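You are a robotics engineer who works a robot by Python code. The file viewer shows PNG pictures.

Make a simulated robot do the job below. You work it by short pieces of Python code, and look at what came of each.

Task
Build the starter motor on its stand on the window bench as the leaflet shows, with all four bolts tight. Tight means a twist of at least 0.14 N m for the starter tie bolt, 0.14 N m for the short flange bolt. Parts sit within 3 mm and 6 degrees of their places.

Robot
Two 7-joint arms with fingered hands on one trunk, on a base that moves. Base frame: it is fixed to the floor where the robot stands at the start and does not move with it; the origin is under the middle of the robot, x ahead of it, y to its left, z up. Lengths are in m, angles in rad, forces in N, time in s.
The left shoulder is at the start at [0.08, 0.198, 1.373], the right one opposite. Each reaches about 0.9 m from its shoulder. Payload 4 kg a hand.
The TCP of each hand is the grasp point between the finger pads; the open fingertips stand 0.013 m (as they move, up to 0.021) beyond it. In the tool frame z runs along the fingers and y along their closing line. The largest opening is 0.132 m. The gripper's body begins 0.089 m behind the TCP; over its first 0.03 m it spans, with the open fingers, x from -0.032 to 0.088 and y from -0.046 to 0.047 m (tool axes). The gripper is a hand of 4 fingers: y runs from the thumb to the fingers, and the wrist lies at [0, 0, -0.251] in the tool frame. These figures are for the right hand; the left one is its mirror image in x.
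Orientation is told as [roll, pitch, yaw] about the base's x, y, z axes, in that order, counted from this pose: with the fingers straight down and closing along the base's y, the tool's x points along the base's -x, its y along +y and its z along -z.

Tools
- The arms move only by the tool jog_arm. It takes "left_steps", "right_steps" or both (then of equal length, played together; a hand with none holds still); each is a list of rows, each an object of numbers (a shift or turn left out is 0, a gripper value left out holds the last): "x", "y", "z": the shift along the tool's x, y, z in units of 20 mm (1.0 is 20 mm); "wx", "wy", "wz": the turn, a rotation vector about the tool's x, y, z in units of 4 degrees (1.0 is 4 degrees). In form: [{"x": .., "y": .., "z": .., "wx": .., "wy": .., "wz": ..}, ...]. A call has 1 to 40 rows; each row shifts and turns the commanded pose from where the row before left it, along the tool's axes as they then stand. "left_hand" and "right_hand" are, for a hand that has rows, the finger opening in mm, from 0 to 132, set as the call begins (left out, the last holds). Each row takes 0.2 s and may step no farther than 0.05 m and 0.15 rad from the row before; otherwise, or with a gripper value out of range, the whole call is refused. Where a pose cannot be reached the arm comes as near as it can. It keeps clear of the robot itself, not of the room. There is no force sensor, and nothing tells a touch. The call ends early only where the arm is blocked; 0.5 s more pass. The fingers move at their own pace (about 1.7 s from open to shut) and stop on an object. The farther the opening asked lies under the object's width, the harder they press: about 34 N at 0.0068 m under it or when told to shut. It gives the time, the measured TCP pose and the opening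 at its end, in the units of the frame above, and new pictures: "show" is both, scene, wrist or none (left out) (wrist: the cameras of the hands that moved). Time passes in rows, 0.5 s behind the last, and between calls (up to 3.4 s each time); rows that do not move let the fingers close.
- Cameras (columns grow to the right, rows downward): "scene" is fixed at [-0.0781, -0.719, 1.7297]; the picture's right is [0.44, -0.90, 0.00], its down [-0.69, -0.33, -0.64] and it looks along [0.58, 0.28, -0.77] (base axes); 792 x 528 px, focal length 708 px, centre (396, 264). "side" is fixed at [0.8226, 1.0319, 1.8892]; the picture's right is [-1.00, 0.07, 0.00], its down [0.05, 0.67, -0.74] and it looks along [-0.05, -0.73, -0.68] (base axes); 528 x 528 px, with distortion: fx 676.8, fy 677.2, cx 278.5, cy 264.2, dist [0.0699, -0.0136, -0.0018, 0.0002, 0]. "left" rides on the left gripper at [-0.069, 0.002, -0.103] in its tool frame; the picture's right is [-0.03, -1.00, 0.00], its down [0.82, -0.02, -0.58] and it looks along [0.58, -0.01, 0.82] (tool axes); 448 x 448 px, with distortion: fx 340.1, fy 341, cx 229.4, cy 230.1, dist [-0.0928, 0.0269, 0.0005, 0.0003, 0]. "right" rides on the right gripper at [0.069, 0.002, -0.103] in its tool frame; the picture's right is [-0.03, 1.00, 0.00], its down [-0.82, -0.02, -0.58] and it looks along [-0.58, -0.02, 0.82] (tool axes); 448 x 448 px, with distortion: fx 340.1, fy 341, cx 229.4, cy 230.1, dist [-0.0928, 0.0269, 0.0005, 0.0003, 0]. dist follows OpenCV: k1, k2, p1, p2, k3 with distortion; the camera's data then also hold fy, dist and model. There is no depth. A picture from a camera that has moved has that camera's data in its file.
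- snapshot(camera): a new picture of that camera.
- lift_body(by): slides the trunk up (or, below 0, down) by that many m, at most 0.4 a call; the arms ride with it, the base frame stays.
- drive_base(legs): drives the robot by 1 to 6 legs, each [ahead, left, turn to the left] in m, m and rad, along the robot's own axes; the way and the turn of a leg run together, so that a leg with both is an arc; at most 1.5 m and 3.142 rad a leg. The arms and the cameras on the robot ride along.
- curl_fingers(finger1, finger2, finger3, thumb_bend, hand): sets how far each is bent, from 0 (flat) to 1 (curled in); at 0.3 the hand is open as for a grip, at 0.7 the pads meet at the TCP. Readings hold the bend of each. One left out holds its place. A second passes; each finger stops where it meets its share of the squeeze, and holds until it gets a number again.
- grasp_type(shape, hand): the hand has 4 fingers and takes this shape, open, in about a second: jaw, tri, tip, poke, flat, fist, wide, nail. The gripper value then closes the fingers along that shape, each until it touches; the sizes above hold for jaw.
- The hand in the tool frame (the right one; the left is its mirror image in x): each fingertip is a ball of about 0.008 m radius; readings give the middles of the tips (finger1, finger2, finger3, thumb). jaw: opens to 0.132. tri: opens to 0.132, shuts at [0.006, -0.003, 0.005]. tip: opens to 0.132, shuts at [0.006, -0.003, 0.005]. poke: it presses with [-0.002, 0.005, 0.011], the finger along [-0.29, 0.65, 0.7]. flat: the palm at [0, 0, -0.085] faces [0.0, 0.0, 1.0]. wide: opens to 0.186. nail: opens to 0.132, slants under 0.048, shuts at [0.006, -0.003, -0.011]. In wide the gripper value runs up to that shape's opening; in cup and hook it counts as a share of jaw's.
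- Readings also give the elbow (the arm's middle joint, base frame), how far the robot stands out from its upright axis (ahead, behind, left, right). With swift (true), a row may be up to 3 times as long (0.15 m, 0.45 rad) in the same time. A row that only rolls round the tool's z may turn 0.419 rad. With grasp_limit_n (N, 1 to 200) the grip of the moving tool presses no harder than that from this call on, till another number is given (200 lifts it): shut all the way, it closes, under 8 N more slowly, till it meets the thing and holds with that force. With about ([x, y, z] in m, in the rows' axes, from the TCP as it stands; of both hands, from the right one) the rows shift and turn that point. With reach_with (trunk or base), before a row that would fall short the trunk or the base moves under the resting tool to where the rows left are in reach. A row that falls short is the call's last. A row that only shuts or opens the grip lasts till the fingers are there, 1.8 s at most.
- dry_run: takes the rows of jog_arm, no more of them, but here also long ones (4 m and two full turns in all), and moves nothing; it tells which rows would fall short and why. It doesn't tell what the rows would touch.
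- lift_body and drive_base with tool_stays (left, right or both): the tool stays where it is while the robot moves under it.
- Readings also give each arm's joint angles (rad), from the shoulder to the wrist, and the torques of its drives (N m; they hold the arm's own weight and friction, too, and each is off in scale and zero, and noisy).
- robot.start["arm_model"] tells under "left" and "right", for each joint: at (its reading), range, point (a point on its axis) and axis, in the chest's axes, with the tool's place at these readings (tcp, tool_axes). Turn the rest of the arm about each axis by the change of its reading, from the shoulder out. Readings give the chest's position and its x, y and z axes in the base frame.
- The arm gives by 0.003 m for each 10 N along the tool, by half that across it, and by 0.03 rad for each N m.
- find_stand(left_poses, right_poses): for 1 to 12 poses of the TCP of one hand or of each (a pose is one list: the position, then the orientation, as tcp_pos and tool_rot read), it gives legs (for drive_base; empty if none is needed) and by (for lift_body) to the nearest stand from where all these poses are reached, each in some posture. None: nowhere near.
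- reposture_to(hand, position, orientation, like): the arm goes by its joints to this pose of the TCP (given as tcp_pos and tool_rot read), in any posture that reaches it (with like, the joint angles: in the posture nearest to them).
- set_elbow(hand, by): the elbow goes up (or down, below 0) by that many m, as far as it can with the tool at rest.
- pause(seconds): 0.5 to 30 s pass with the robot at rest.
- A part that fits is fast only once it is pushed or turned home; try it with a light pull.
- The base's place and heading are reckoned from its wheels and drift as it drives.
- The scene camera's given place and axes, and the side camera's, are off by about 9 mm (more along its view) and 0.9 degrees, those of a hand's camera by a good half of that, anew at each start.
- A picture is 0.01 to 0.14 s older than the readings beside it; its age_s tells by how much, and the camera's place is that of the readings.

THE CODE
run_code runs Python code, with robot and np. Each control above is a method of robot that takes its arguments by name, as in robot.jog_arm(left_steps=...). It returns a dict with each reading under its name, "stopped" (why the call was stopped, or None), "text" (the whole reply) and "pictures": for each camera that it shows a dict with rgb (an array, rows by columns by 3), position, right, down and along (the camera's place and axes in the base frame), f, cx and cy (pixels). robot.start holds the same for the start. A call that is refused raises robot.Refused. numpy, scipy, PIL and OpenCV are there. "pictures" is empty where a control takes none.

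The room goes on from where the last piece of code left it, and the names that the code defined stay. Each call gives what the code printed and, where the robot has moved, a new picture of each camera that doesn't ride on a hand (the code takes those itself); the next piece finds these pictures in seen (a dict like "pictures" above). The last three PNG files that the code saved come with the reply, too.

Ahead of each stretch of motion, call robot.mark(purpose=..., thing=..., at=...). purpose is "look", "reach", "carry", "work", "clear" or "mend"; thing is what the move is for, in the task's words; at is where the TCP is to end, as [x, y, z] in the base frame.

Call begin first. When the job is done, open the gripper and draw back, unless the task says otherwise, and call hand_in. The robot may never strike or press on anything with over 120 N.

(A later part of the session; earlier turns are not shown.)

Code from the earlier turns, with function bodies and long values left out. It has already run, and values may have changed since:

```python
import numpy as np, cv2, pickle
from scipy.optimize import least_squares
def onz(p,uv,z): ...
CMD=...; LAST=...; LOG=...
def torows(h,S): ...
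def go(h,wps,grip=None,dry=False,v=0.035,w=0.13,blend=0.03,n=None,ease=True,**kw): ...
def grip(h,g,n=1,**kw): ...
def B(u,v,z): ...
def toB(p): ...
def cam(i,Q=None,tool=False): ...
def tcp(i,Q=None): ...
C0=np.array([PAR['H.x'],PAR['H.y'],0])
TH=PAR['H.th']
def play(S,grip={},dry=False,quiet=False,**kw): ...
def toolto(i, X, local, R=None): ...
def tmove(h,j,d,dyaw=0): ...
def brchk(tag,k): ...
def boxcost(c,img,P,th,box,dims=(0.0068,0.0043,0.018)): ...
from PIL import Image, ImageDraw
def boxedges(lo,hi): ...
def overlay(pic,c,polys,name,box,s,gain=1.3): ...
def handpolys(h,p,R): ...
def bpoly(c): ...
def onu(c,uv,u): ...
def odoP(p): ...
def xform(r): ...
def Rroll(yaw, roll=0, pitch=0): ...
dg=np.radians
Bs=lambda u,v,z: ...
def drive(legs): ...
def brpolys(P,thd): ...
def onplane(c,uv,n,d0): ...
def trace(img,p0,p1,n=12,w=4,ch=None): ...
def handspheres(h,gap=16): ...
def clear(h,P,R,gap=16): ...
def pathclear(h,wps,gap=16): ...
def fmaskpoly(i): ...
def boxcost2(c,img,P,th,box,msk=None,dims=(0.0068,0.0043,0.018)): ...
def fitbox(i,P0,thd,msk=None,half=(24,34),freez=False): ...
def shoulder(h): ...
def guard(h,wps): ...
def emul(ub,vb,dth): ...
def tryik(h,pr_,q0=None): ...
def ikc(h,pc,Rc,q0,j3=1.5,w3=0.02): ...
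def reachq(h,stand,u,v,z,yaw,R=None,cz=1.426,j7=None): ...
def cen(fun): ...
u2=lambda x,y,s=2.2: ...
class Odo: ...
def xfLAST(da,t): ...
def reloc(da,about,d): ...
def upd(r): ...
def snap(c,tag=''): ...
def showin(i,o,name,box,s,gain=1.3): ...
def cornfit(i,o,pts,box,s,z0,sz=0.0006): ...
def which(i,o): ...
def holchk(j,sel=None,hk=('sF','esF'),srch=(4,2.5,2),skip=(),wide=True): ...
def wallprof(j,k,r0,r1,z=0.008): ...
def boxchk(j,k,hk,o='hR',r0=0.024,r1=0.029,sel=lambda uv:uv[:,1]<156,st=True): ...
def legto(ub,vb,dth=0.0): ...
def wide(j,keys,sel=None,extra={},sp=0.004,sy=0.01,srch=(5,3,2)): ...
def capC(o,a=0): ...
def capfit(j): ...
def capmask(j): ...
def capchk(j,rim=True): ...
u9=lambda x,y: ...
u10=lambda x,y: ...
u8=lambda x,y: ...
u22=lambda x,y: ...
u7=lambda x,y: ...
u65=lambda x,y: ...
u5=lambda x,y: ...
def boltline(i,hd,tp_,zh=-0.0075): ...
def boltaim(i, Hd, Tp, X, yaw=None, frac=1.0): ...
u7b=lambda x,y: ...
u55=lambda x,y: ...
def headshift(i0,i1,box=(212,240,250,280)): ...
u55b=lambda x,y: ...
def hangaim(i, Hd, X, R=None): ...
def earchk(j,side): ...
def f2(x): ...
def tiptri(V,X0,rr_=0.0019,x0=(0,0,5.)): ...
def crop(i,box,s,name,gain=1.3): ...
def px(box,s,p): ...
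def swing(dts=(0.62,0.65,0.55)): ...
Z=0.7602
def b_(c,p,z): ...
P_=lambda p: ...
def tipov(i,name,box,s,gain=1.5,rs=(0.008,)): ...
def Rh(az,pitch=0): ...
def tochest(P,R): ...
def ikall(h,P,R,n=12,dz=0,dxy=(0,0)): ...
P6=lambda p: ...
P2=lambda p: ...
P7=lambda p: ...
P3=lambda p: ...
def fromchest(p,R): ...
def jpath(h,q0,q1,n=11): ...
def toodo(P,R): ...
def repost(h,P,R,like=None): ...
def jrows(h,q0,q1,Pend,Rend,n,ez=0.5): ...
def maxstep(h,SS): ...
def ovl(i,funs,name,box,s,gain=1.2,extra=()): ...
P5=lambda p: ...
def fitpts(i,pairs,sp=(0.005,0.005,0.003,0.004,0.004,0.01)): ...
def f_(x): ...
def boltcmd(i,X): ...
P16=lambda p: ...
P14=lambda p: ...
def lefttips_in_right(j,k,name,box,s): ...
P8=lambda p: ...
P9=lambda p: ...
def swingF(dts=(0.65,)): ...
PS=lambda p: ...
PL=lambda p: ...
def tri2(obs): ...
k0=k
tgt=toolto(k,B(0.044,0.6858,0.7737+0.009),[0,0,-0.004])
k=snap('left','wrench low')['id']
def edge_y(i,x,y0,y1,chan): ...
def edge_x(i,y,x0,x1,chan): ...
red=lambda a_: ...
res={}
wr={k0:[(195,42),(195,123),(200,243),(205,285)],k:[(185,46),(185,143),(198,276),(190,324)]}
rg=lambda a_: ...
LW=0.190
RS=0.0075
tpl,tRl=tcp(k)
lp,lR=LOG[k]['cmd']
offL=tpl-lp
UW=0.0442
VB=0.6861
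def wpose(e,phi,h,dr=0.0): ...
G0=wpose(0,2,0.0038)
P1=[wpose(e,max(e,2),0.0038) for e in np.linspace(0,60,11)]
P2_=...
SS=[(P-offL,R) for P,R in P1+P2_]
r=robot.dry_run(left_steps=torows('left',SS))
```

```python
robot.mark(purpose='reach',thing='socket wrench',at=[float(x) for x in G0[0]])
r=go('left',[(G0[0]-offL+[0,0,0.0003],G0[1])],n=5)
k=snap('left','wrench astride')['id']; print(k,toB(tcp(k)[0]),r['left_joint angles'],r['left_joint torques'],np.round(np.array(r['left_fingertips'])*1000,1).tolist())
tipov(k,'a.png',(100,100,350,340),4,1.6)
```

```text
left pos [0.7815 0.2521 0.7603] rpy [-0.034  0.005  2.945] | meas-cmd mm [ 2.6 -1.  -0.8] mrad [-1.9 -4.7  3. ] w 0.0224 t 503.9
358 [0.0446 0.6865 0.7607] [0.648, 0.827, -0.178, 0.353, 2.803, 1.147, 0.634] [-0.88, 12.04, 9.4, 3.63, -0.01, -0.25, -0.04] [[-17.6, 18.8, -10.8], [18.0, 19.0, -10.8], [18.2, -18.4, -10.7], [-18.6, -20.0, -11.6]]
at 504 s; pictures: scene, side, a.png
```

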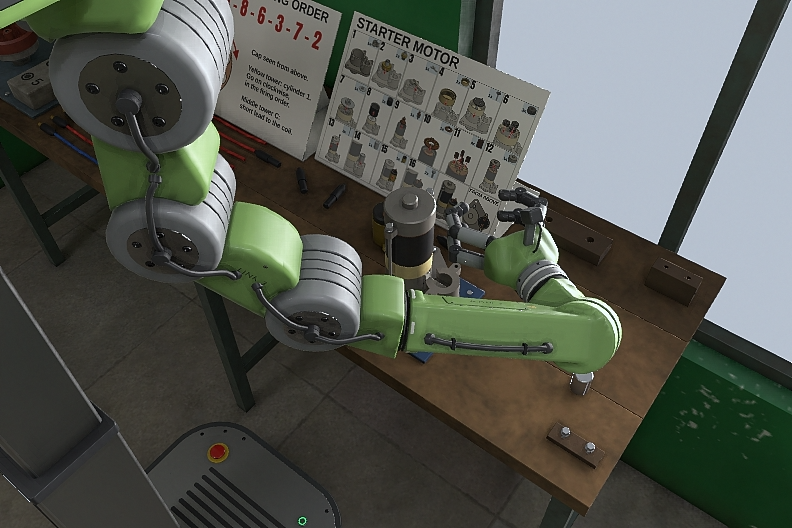

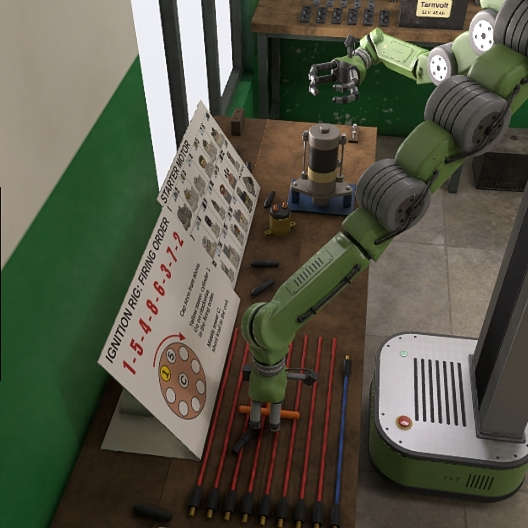

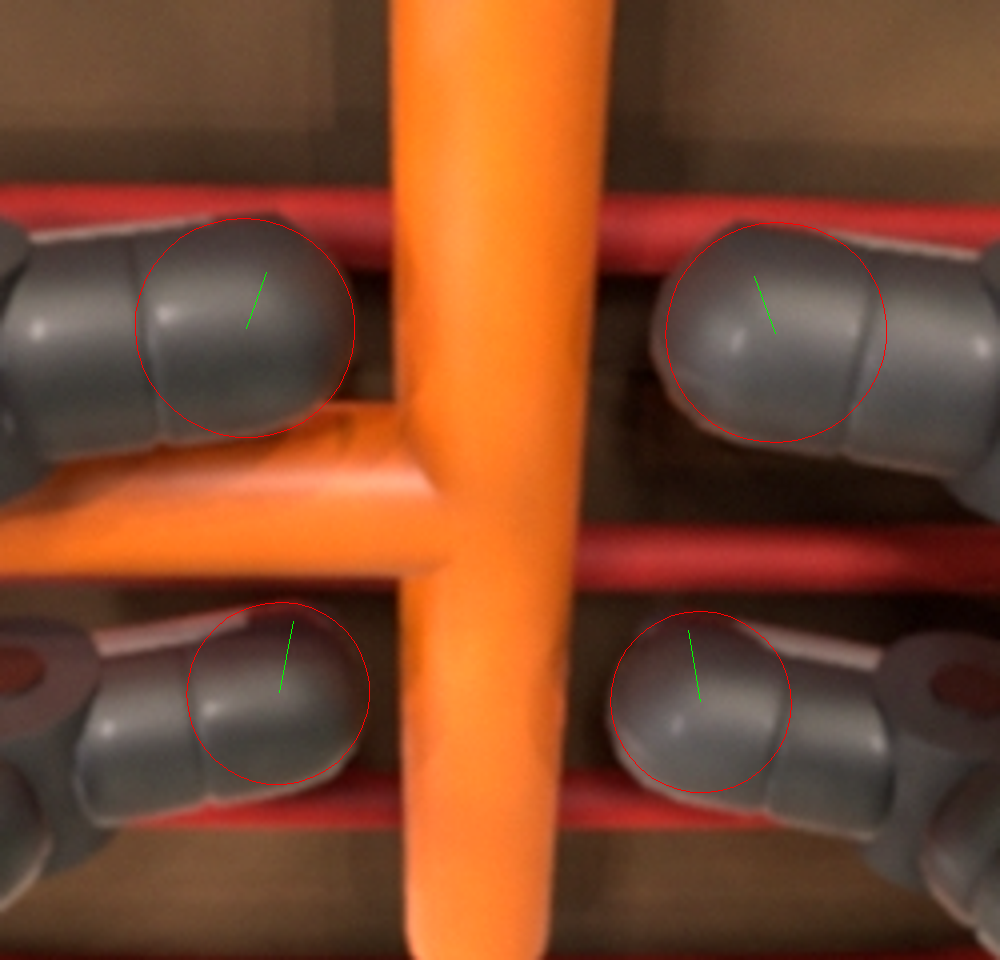

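```python
r=grip('left',0,grasp_limit_n=6)
def barfit(i,rows=(40,60,80,100,120,135,300,315,330),show_=False):
    ct=cam(i,tool=True); im=LOG[i]['rgb'].astype(float); pts=[]
    for y in rows:
        v_=(im[y-1:y+2,:,0]-im[y-1:y+2,:,2]).mean(0); org=(im[y-1:y+2,:,1]-im[y-1:y+2,:,2]).mean(0)
        m=(v_>0.55*v_[195:255].max())&(org>18); xs=np.where(m[170:285])[0]+170
        if len(xs)<15 or xs[-1]-xs[0]+1>len(xs)+2: continue
        pts.append((edge_x(i,y,xs[0]-4,xs[0]+5,red),y,-1)); pts.append((edge_x(i,y,xs[-1]-4,xs[-1]+5,red),y,1))
    o=np.array(ct['position']); D=[(onz(ct,(x,y),0.05)-o) for x,y,s in pts]; D=[d/np.linalg.norm(d) for d in D]
    def f_(q):
        A=np.array([0,q[0],q[1]])/1000; ax_=np.array([1,q[2],q[3]]); out=[]
        for d in D:
            n=np.cross(d,ax_); n/=np.linalg.norm(n); out.append(abs(n@(A-o))*1000-7.5)
        return np.r_[out,q[3]*1.0]
    r_=least_squares(f_,[0,-7,0,0],loss='soft_l1',f_scale=0.15); print('bar y,z at x=0',np.round(r_.x[:2],2),'yaw,pitch deg',np.round(np.degrees(r_.x[2:]),2),'n',len(pts),'rms',round(np.std(r_.fun),3)); return r_.x
k=snap('left','wrench gripped')['id']; barfit(k); print(toB(tcp(k)[0]))
tipov(k,'a.png',(100,100,350,340),4,1.6)
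```

```text
left pos [0.7804 0.2522 0.7607] rpy [-0.03   0.004  2.947] | meas-cmd mm [ 1.6 -0.8 -0.4] mrad [-5.6 -3.   4.9] w 0.0112 t 505.1
tips [[-17.9, 11.4, -10.8], [17.7, 13.1, -10.0], [18.3, -12.3, -12.6], [-18.0, -14.3, -10.9]] [0.73, 0.72, 0.73, 0.57]
bar y,z at x=0 [-0.18 -7.09] yaw,pitch deg [ 0.96 -0.56] n 18 rms 0.058
[0.0435 0.6863 0.7609]
at 505 s; pictures: scene, side, a.png
```

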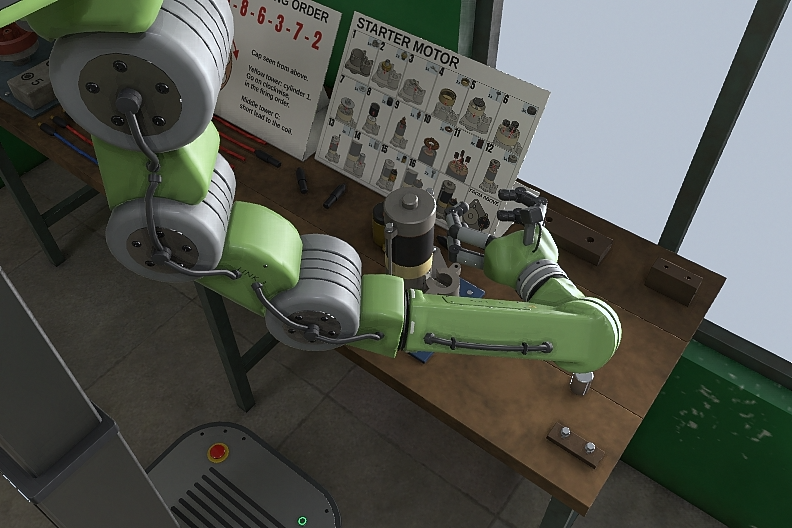

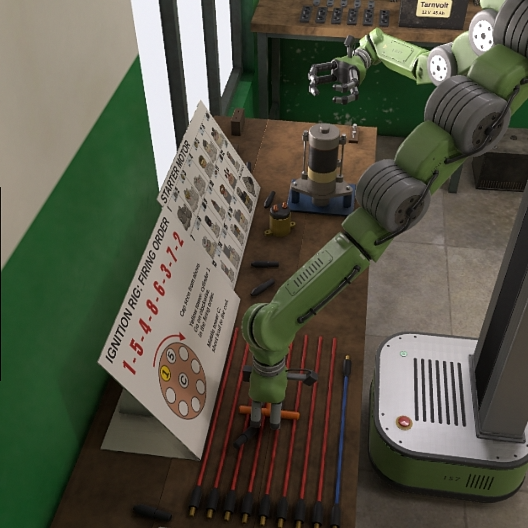

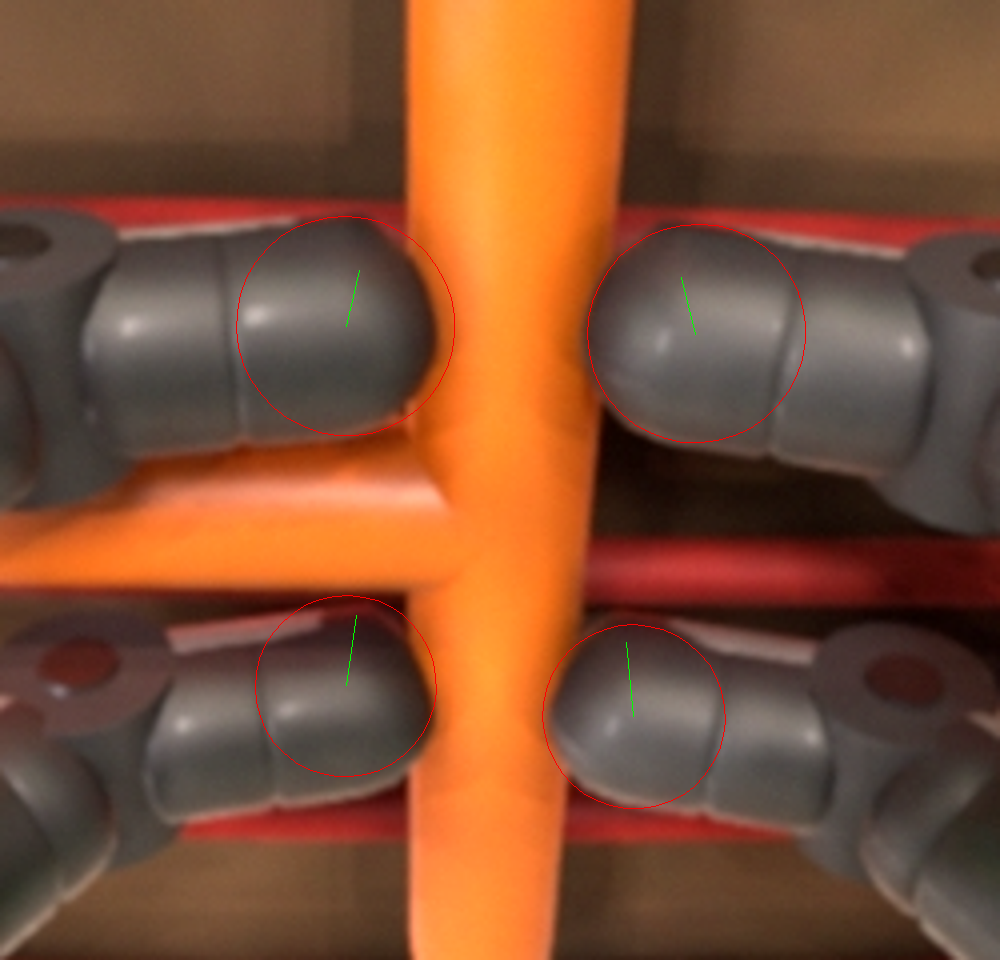

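```python
es=[1,3,7,12,18,24,30,36,42,48,53,57,59,60]
offL=np.array([0.0022,-0.001,-0.0003])
SS=[(lambda P,R:(P-offL,R))(*wpose(e,max(e,2),0.0039)) for e in es]
robot.mark(purpose='carry',thing='socket wrench',at=[float(x) for x in SS[-1][0]])
r=play({'left':SS})
k=snap('left','wrench 60')['id']; barfit(k); print(toB(tcp(k)[0]),toB(wpose(60,60,0.0039)[0]),r['left_joint angles'],np.round(np.array(r['left_fingertips'])*1000,1).tolist())
j=snap('right','wrench 60')['id']
crop(k,(0,0,448,448),2,'a.png',1.3); crop(j,(0,0,224,224),4,'b.png',1.1)
```

```text
left pos [0.7624 0.1597 0.9254] rpy [-1.048  0.004  2.941] | meas-cmd mm [1.3 0.8 0.2] mrad [-0.  -4.1 -1. ] w 0.0 t 508.9
bar y,z at x=0 [ 0. -7.] yaw,pitch deg [0. 0.] n 0 rms 0.0
[0.0437 0.5924 0.9247] [0.0442 0.5908 0.9249] [-0.019, 0.035, 0.286, 1.152, 1.501, 1.864, 1.079] [[-17.7, 4.9, -10.8], [17.2, 5.7, -10.0], [17.9, -6.5, -10.9], [-18.6, -5.9, -11.0]]
at 509 s; pictures: scene, side, a.png, b.png
```

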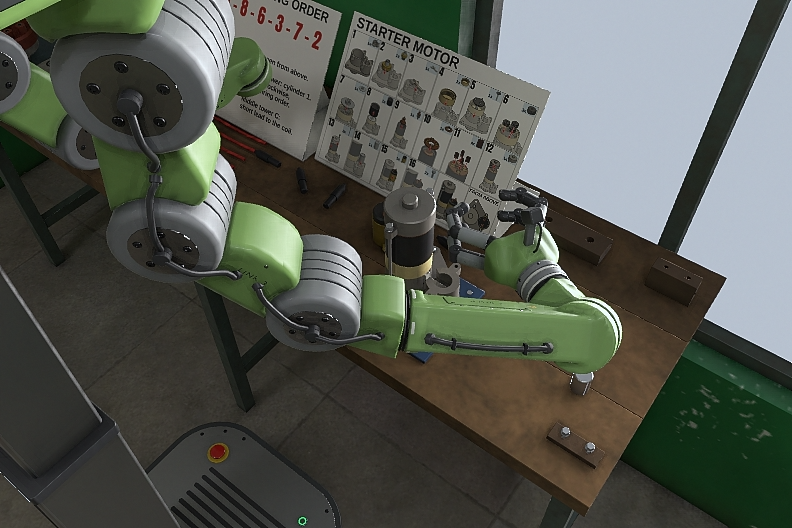

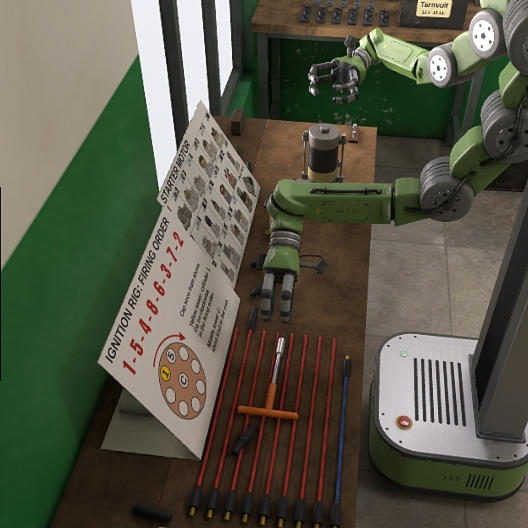

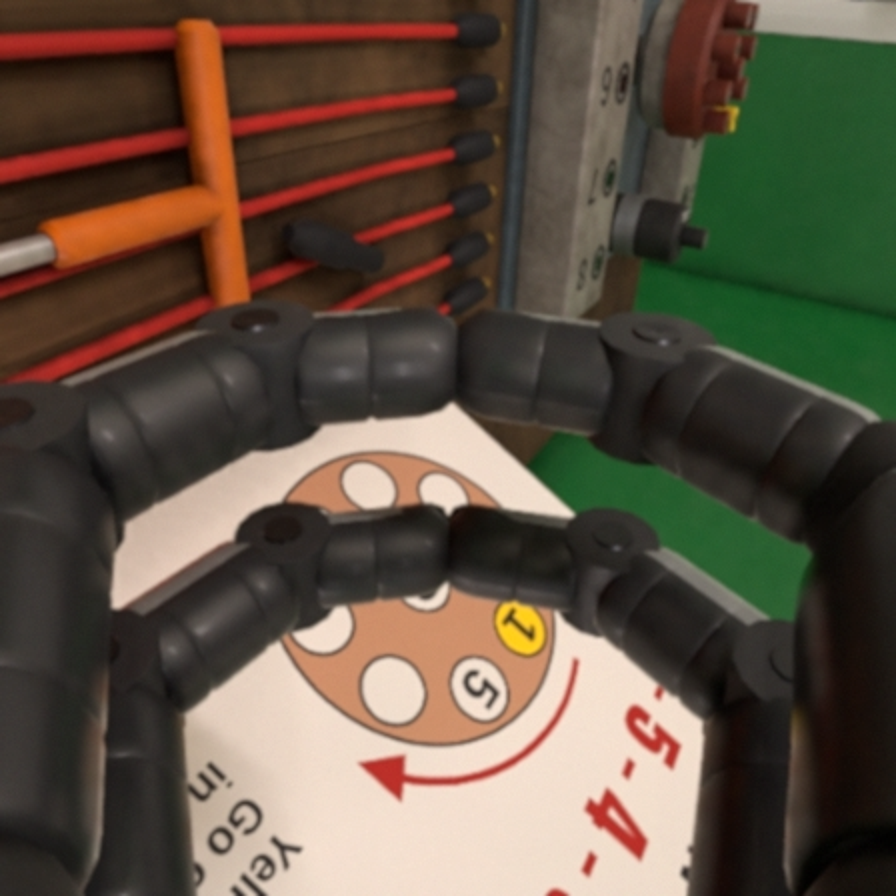

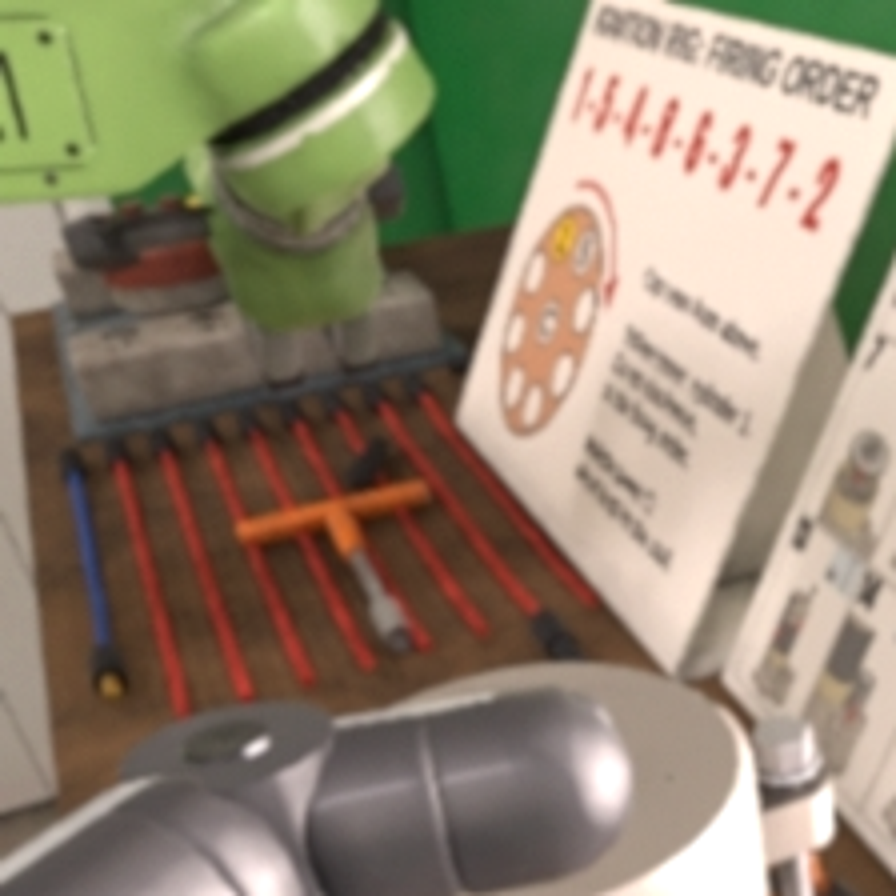

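```python
c=cam(k)
print([b_(c,P2(p),0.7677).tolist() for p in [(198,40),(226,260),(130,228),(0,258)]])
print('wires',[b_(c,P2(p),0.7632).tolist() for p in [(100,41),(100,150),(330,108),(330,185)]])
RW=Rroll(TH+dg(180.5),dg(2),0); HW=B(0.042,0.6855,0.792)
robot.mark(purpose='mend',thing='socket wrench',at=[float(x) for x in HW])
r=upd(robot.grasp_type(shape='jaw',hand='left'))
wl=[(B(0.042,0.665,0.86),Rroll(TH+dg(180.5),dg(18),0)),(HW+[0,0,0.01]-offL,RW),(HW-offL,RW)]
r=go('left',wl,grip=26,v=0.03,w=0.12,blend=0.03)
k=snap('left','wrench hover2')['id']; print(k,toB(tcp(k)[0])); q_=barfit(k,rows=(40,60,80,100,120,135,250,270,290))
crop(k,(0,0,448,448),2,'a.png',1.4)
```

```text
[[-8.6, 688.3, 767.7], [67.8, 686.8, 767.7], [45.7, 647.4, 767.7], [43.3, 602.6, 767.7]]
wires [[-9.5, 653.6, 763.2], [21.0, 645.6, 763.2], [20.4, 761.7, 763.2], [53.0, 758.5, 763.2]]
left pos [0.7815 0.2523 0.7917] rpy [-0.028  0.001  2.945] | meas-cmd mm [ 3.5  0.1 -0.6] mrad [-7.   0.4 -2.3] w 0.025 t 513.1
362 [0.0436 0.6868 0.7914]
bar y,z at x=0 [-0.52 24.66] yaw,pitch deg [ 1.65 -1.03] n 18 rms 0.123
at 513 s; pictures: scene, side, a.png
```

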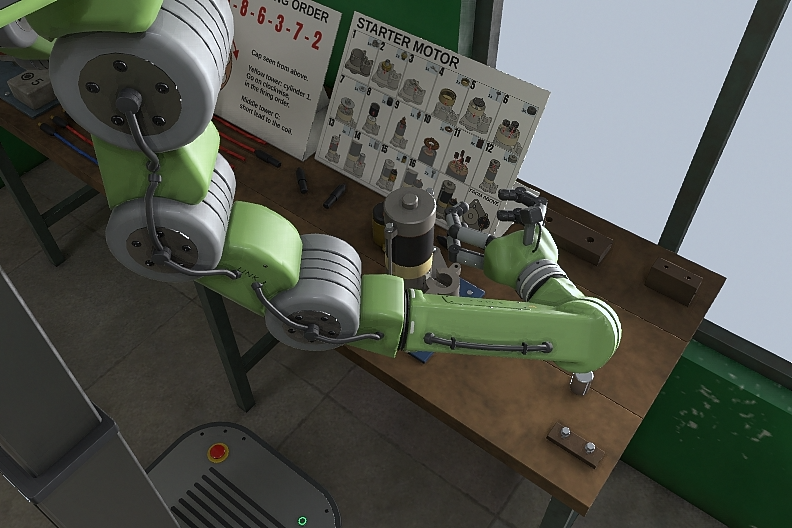

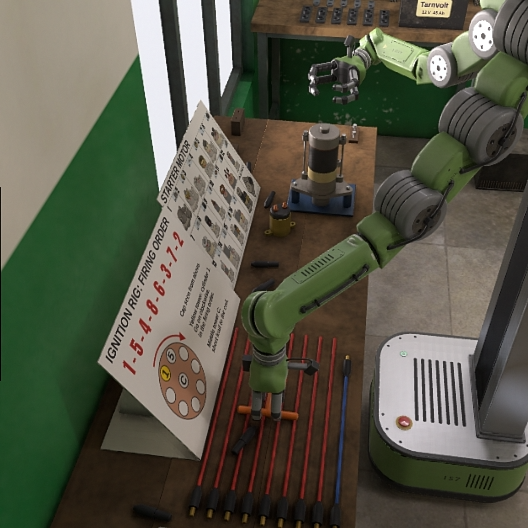

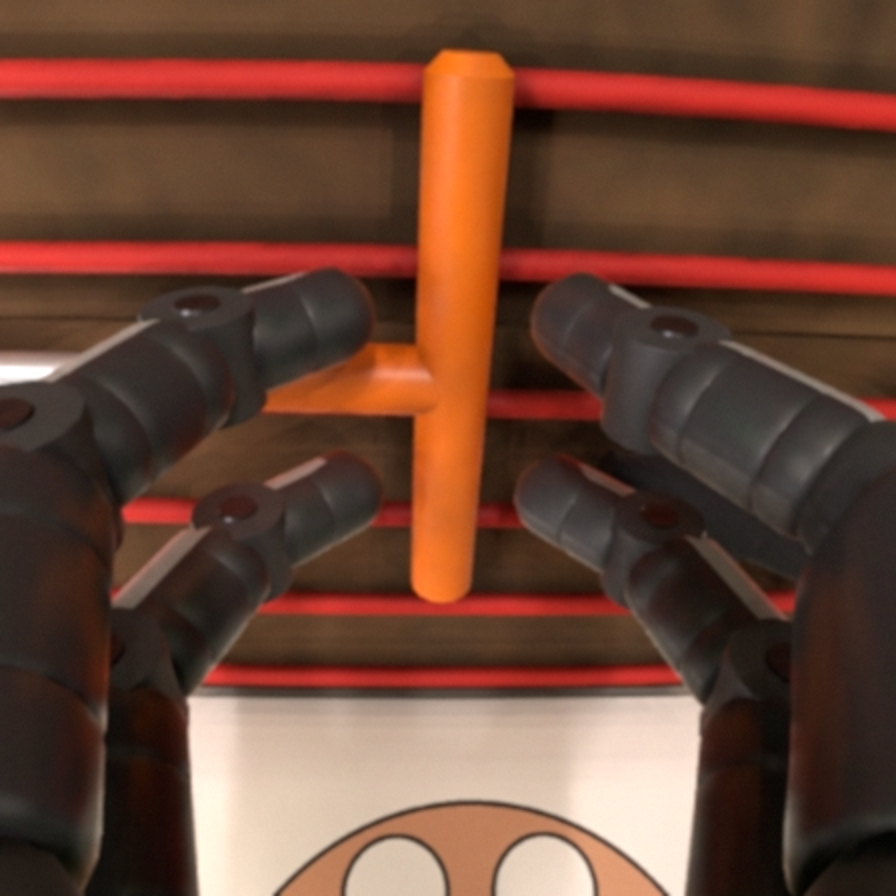

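```python
c=cam(k); us=(b_(c,P2((395,343)),0.7677)[0]+b_(c,P2((395,415)),0.7677)[0])/2; print('stem u',us,'ends',b_(c,P2((470,51)),0.7717),b_(c,P2((441,601)),0.7727))
tpl,tRl=tcp(k); lp,lR=LOG[k]['cmd']
bc=tpl+tRl@np.array([0,q_[0],q_[1]])/1000; bcB=toB(bc); print(bcB)
yawW=180.5-1.4
RG=Rroll(TH+dg(yawW),dg(1),0); Pg=toolto(k,B(us/1000,bcB[1],0.7677),[0,0,0.0088],RG); print(toB(Pg))
offL=tpl-lp
def dragpath(P0,n=22):
    out=[]; b0=toB(P0); b1=np.array([-0.166,0.665,b0[2]])-toB(offL+C0*0+B(0,0,0))*[1,1,0]
    for i in range(1,n+1):
        s=i/n; t=s-0.7*np.sin(2*np.pi*s)/(2*np.pi); ty=np.clip((t-0.05)/0.9,0,1)
        p=b0+(b1-b0)*t+np.array([0,-0.015*np.sin(np.pi*t),0])
        out.append((B(*p),Rroll(TH+dg(yawW+(270-yawW)*ty),dg(1-t),0)))
    return out
robot.mark(purpose='reach',thing='socket wrench',at=[float(x) for x in Pg])
r=go('left',[(Pg,RG)],n=4)
k=snap('left','wrench astride2')['id']; print(k,toB(tcp(k)[0])); q_=barfit(k,rows=(40,60,80,100,120,290,305,320))
SS=dragpath(Pg); print(maxstep('left',SS),toB(SS[-1][0])); r=robot.dry_run(left_steps=torows('left',SS)); print(r['text'][:200])
guard('left',SS[3::4])
tipov(k,'a.png',(100,100,350,340),4,1.6)
```

```text
stem u 46.7 ends [-13.6 688.9 771.7] [105.9 686.8 772.7]
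[0.0436 0.6881 0.7668]
[0.0427 0.6872 0.7774]
left pos [0.783  0.2525 0.7761] rpy [-0.018  0.005  2.923] | meas-cmd mm [ 1.7 -0.2 -1.3] mrad [-0.6 -5.   0.2] w 0.025 t 514.2
363 [0.0455 0.6864 0.7762]
bar y,z at x=0 [-1.43  8.63] yaw,pitch deg [0.33 0.22] n 16 rms 0.8
[np.float64(0.016490283020550823), np.float64(0.13546225211165266)] [-0.1699  0.6642  0.7774]
every row is in reach
left fingertips at the last pose, as now bent (base frame): [[0.592, 0.243, 0.771], [0.6, 0.278, 0.771], [0.559, 0.287, 0.771], [0.551, 0.252, 0.77]]
guard (r,dz,margin) [(0.478, -0.655, 0.226), (0.438, -0.655, 0.186), (0.385, -0.655, 0.133), (0.35, -0.655, 0.098), (0.336, -0.655, 0.084)]
at 514 s; pictures: scene, side, a.png
```

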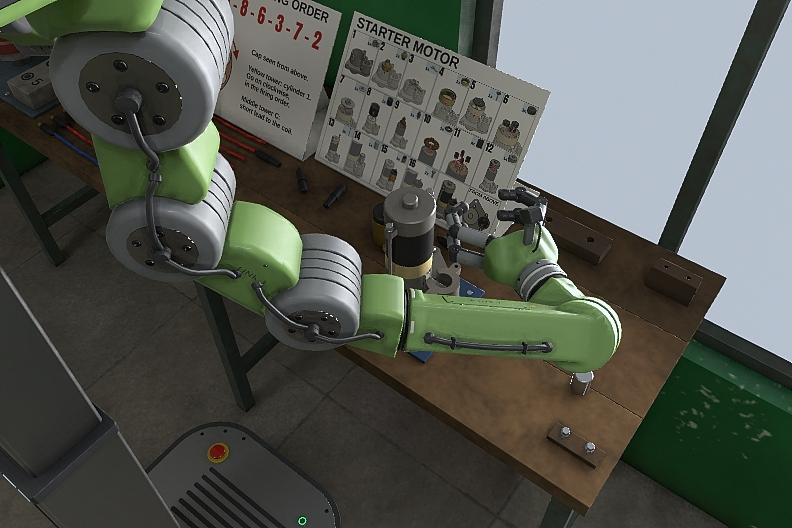

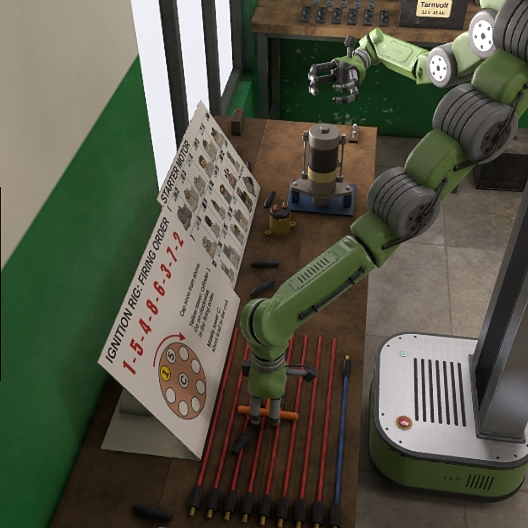

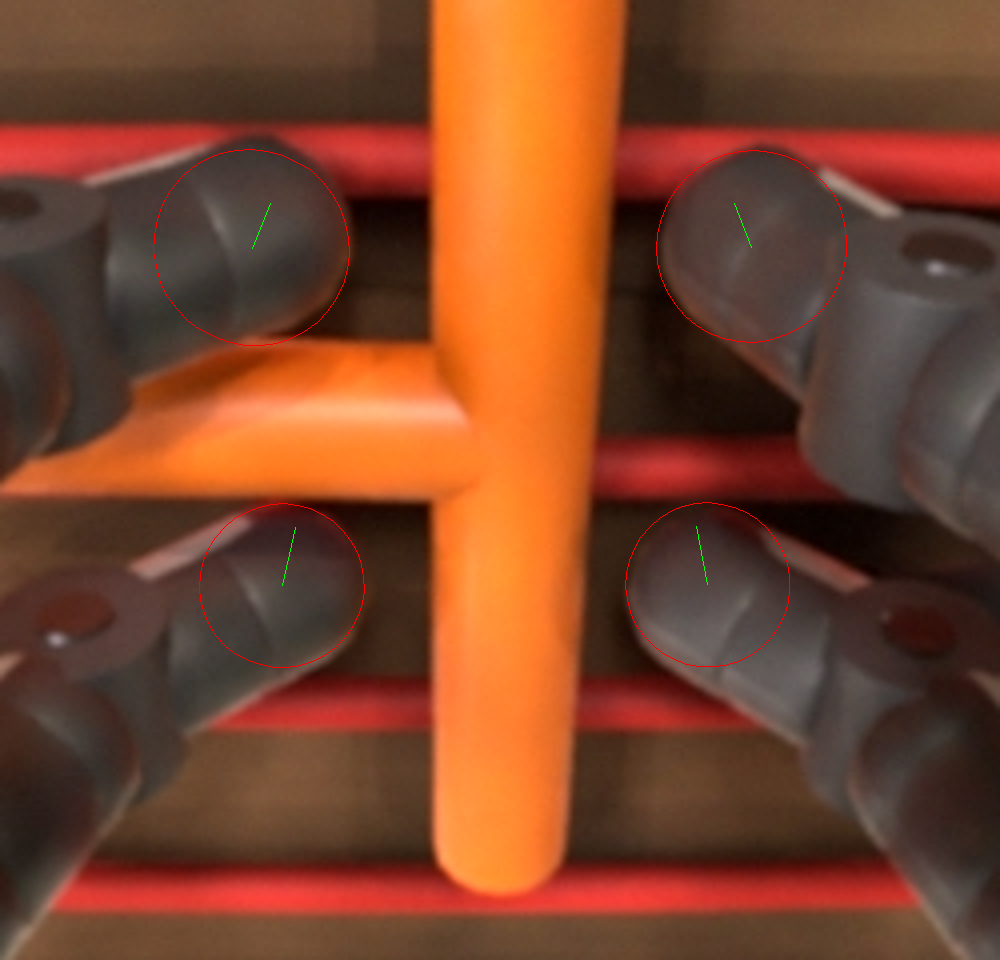

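```python
SS=dragpath(CMD['left'][0],24); SS=[(P+[0,0,0.002*(i+1)/24],R) for i,(P,R) in enumerate(SS)]
robot.mark(purpose='mend',thing='socket wrench',at=[float(x) for x in SS[-1][0]])
r=play({'left':[tuple(CMD['left'])]+SS},grip={'left':12},grasp_limit_n=10)
k=snap('left','wrench at edge')['id']; print(k,toB(tcp(k)[0]),r['left_joint angles']); q_=barfit(k,rows=(40,60,80,100,120,290,305,320))
crop(k,(0,0,448,448),2,'a.png',1.3)
```

```text
left pos [0.5703 0.2718 0.7782] rpy [ 0.005 -0.004 -1.777] | meas-cmd mm [ 1.9 -1.3 -1.2] mrad [-4.9 -4.1 -3.2] w 0.0128 t 520.1
364 [-0.1664  0.6639  0.7784] [0.998, -0.12, 0.244, 1.323, 2.615, 1.738, 1.602]
bar y,z at x=0 [ 0.64 14.22] yaw,pitch deg [ 0.18 -0.38] n 14 rms 0.041
at 520 s; pictures: scene, side, a.png
```

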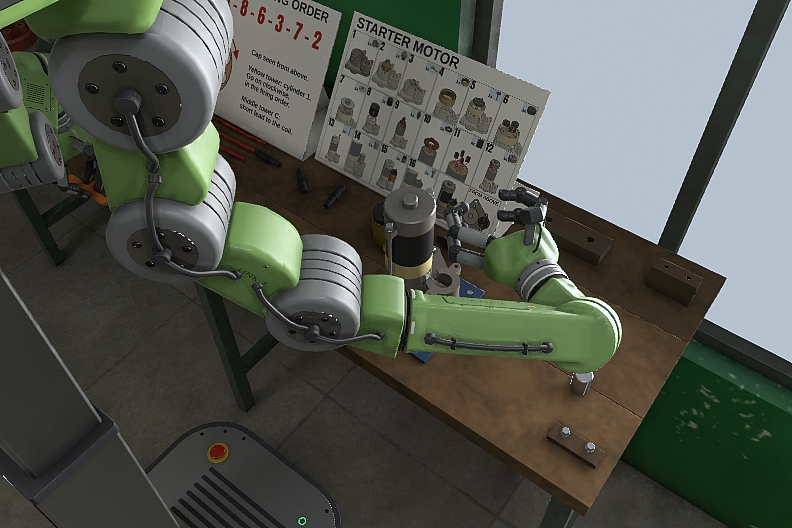

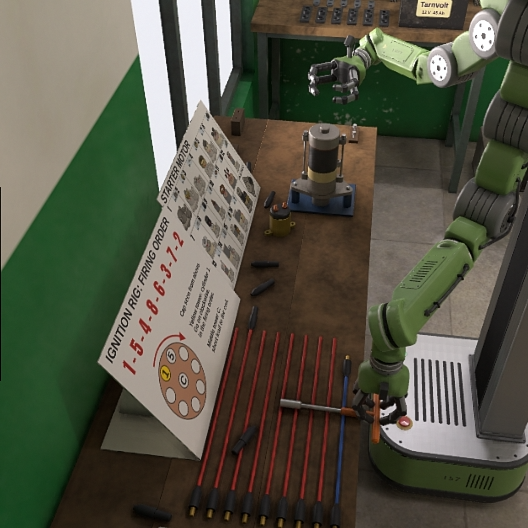

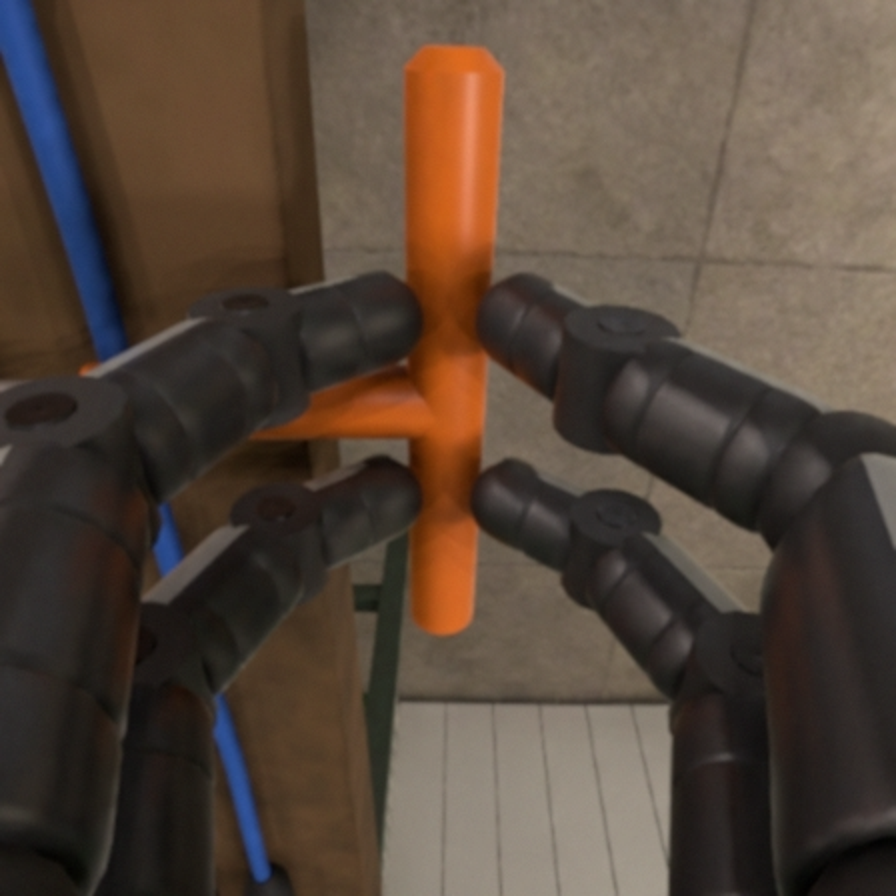

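```python
c=cam(k); ct=cam(k,tool=True); tpl,tRl=tcp(k)
print('edge',b_(c,P2((278,60)),Z),b_(c,P2((288,250)),Z),b_(c,P2((352,780)),Z),'lower edge',b_(c,P2((312,100)),Z-0.03))
for zz in (0.011,0.014):
    print(zz,'stem x',np.round(onz(ct,P2((392,366)),zz)*1000,1),np.round(onz(ct,P2((392,437)),zz)*1000,1),'ends',np.round(onz(ct,P2((454,45)),zz-0.004)*1000,1),np.round(onz(ct,P2((442,635)),zz-0.005)*1000,1))
print(np.round(np.array(LAST['left_fingertips'])*1000,1).tolist())
sd=seen['side']; im=np.clip(sd['rgb'][380:455,270:420]*1.6,0,255).astype(np.uint8); Image.fromarray(im).resize((150*7,75*7),Image.BICUBIC).save('b.png')
```

```text
edge [-138.6  608.2  760.2] [-137.1  638.5  760.2] [-136.6  809.   760.2] lower edge [-137.5  617.2  730.2]
0.011 stem x [-6.5 10.7 11. ] [ 8.9 11.1 11. ] ends [-58.5   0.5   7. ] [60.1  0.7  6. ]
0.014 stem x [-5. 11. 14.] [10.8 11.4 14. ] ends [-58.4   0.5  10. ] [63.6  0.7  9. ]
[[-17.8, 11.7, 3.4], [18.4, 13.0, 3.8], [17.4, -12.1, 3.5], [-19.1, -10.6, 3.5]]
at 520 s; pictures: b.png
```

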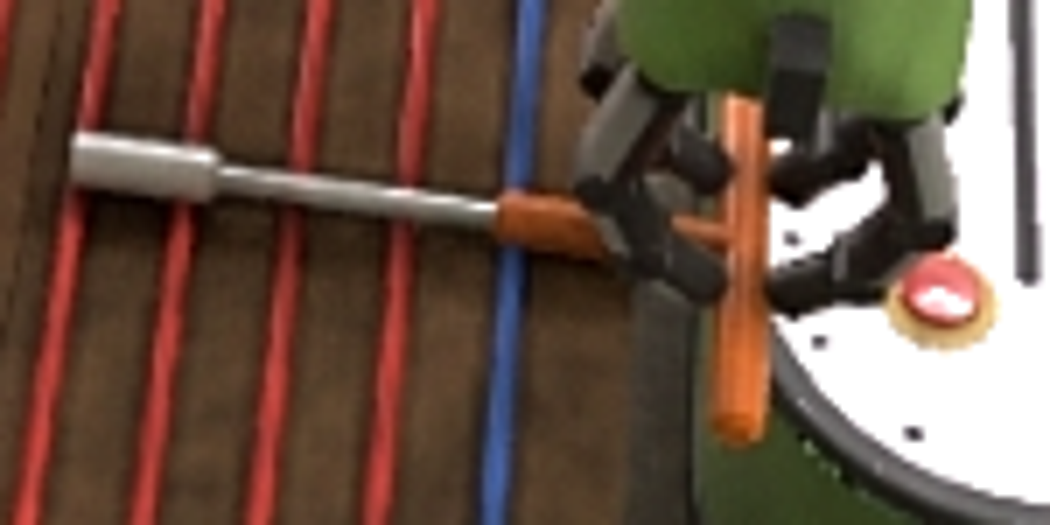

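```python
lp,lR=CMD['left']; t1=lp+lR@np.array([0.0018,0.0003,0.0])+[0,0,-0.0135]
robot.mark(purpose='reach',thing='socket wrench',at=[float(x) for x in t1])
r=go('left',[(lp+lR@np.array([0.0018,0.0003,0.001]),lR),(t1,lR)],n=4,grip=19,blend=0.001)
k=snap('left','wrench beside')['id']; print(k,toB(tcp(k)[0]),np.round(np.array(r['left_fingertips'])*1000,1).tolist(),r['left_joint torques']); q_=barfit(k,rows=(40,60,80,100,120,300,312,325))
tipov(k,'a.png',(100,100,350,340),4,1.4)
```

```text
left pos [0.5707 0.2732 0.7639] rpy [ 0.003 -0.004 -1.777] | meas-cmd mm [ 1.7 -1.6 -2. ] mrad [-4.5 -2.1 -3.2] w 0.0193 t 521.2
365 [-0.1659  0.6657  0.7642] [[-17.4, 17.3, 4.7], [17.7, 17.1, 5.4], [17.3, -18.1, 5.3], [-19.2, -18.5, 4.3]] [-0.85, 5.51, 9.02, 5.73, 0.15, -0.1, 0.02]
bar y,z at x=0 [-0.22 -0.66] yaw,pitch deg [-0.42 10.74] n 14 rms 0.16
at 521 s; pictures: scene, side, a.png
```

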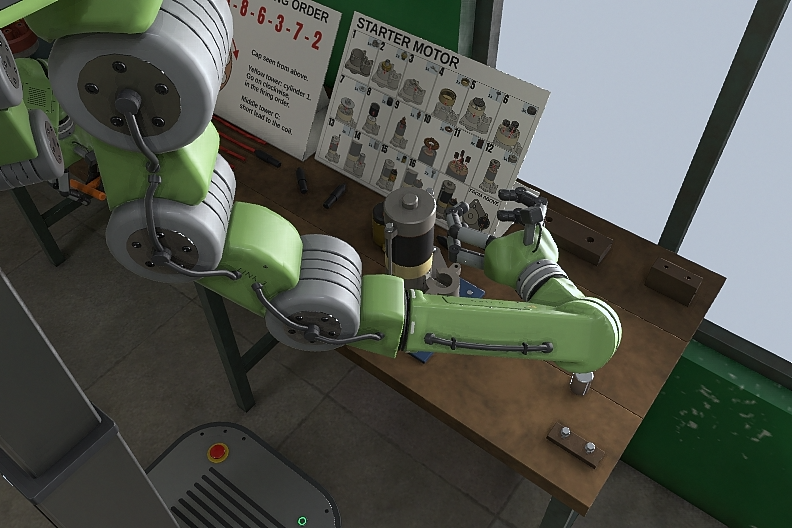

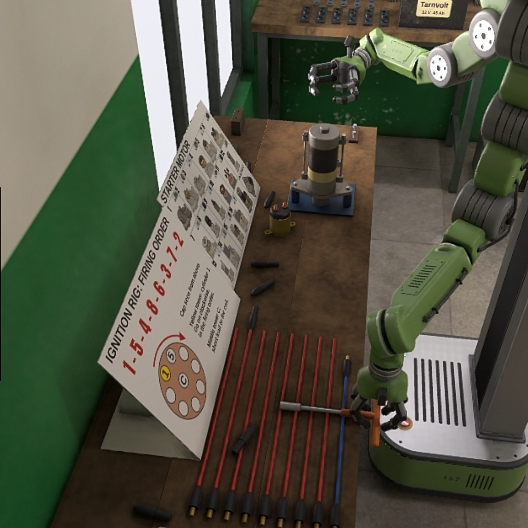

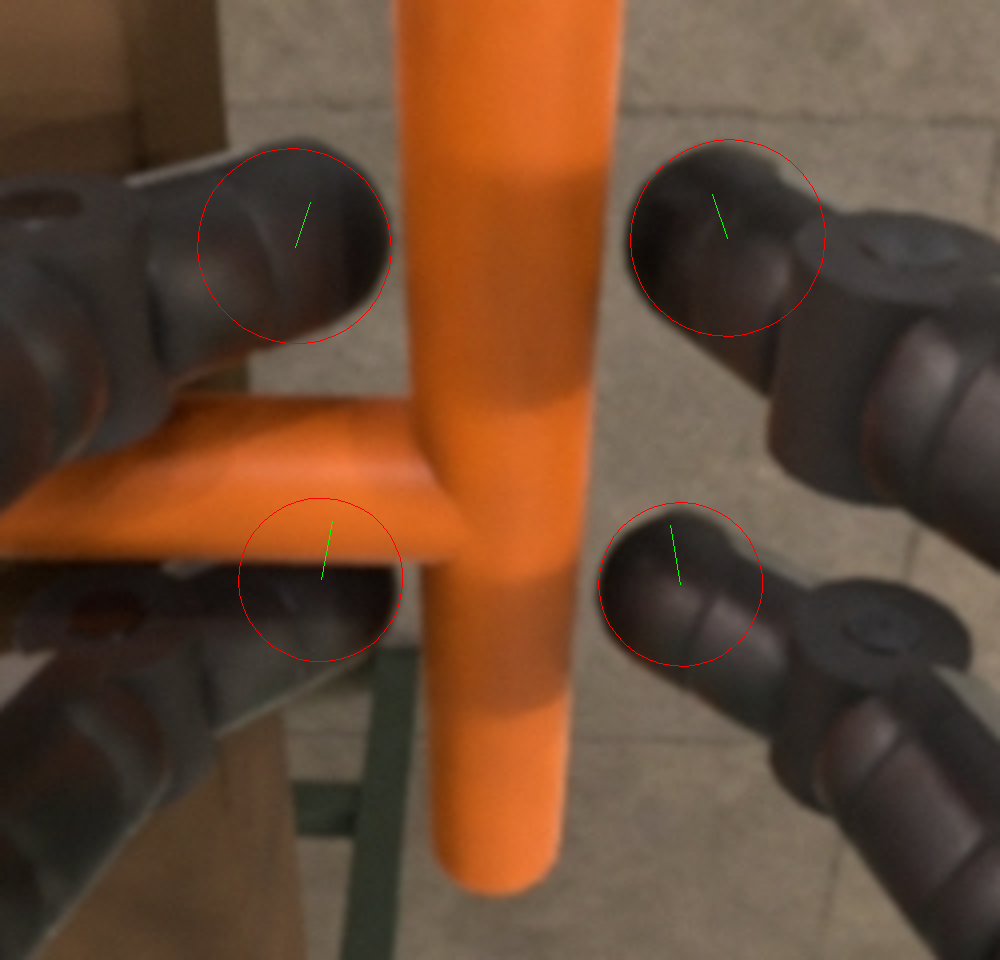

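```python
k=snap('left','wrench beside2')['id']; q_=barfit(k,rows=(40,60,80,100,120,300,312))
ct=cam(k,tool=True); P4=lambda p:px((100,100),4,p)
tipov(k,'a.png',(100,100,350,340),4,1.4)
print('stem',np.round(onz(ct,P4((350,398)),q_[1]/1000)*1000,1),np.round(onz(ct,P4((350,560)),q_[1]/1000)*1000,1))
print('edge',np.round(onz(ct,P4((130,100)),tcp(k)[0][2]-Z)*1000,1),np.round(onz(ct,P4((225,800)),tcp(k)[0][2]-Z)*1000,1))
sd=snap('side'); im=np.clip(sd['rgb'][380:455,270:420]*1.6,0,255).astype(np.uint8); Image.fromarray(im).resize((150*7,75*7),Image.BICUBIC).save('b.png')
```

```text
bar y,z at x=0 [0.25 0.08] yaw,pitch deg [-0.43 12.62] n 14 rms 0.27
stem [-5.8 12.7  0.1] [11.3 13.5  0.1]
edge [-29.7  29.6   4.5] [47.7 29.4  4.5]
at 522 s; pictures: a.png, b.png
```

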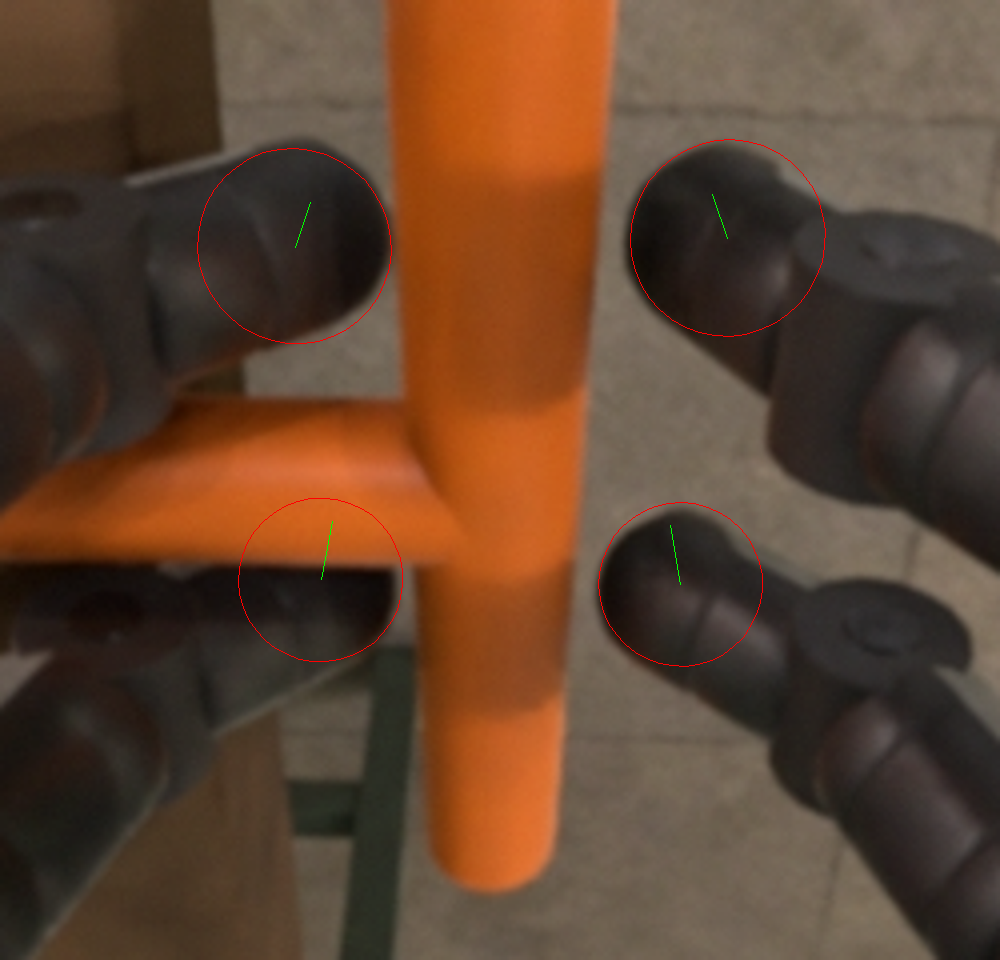

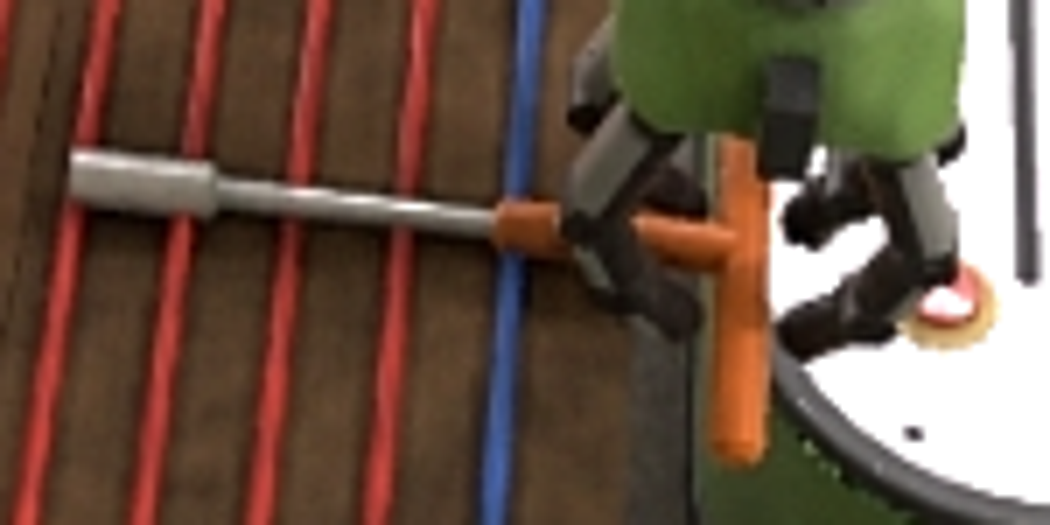

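```python
lp,lR=CMD['left']; t1=lp+lR@np.array([0.001,-0.0022,0.002])
r=go('left',[(t1,lR)],n=2)
r=grip('left',4,grasp_limit_n=12)
k=snap('left','wrench caged')['id']; print(k,toB(tcp(k)[0])); q_=barfit(k,rows=(40,60,80,100,120,300,312,325))
tipov(k,'a.png',(100,100,350,340),4,1.4)
sd=snap('side'); im=np.clip(sd['rgb'][380:455,270:420]*1.6,0,255).astype(np.uint8); Image.fromarray(im).resize((150*7,75*7),Image.BICUBIC).save('b.png')
```

```text
left pos [0.5687 0.2748 0.7631] rpy [ 0.005 -0.004 -1.777] | meas-cmd mm [ 1.6 -1.3 -0.8] mrad [-4.9 -4.1 -3.2] w 0.0194 t 522.2
left pos [0.5689 0.2748 0.7627] rpy [ 0.005 -0.004 -1.777] | meas-cmd mm [ 1.8 -1.3 -1.2] mrad [-4.9 -4.1 -3.2] w 0.0075 t 523.3
tips [[-18.0, 6.1, 1.6], [17.8, 4.5, 2.4], [18.5, -2.4, 0.7], [-19.3, -5.6, 2.2]] [0.72, 0.72, 0.73, 0.69]
368 [-0.1691  0.6669  0.7622]
bar y,z at x=0 [  1.11 -12.55] yaw,pitch deg [-0.22 -2.92] n 16 rms 0.049
at 523 s; pictures: scene, side, a.png, b.png
```

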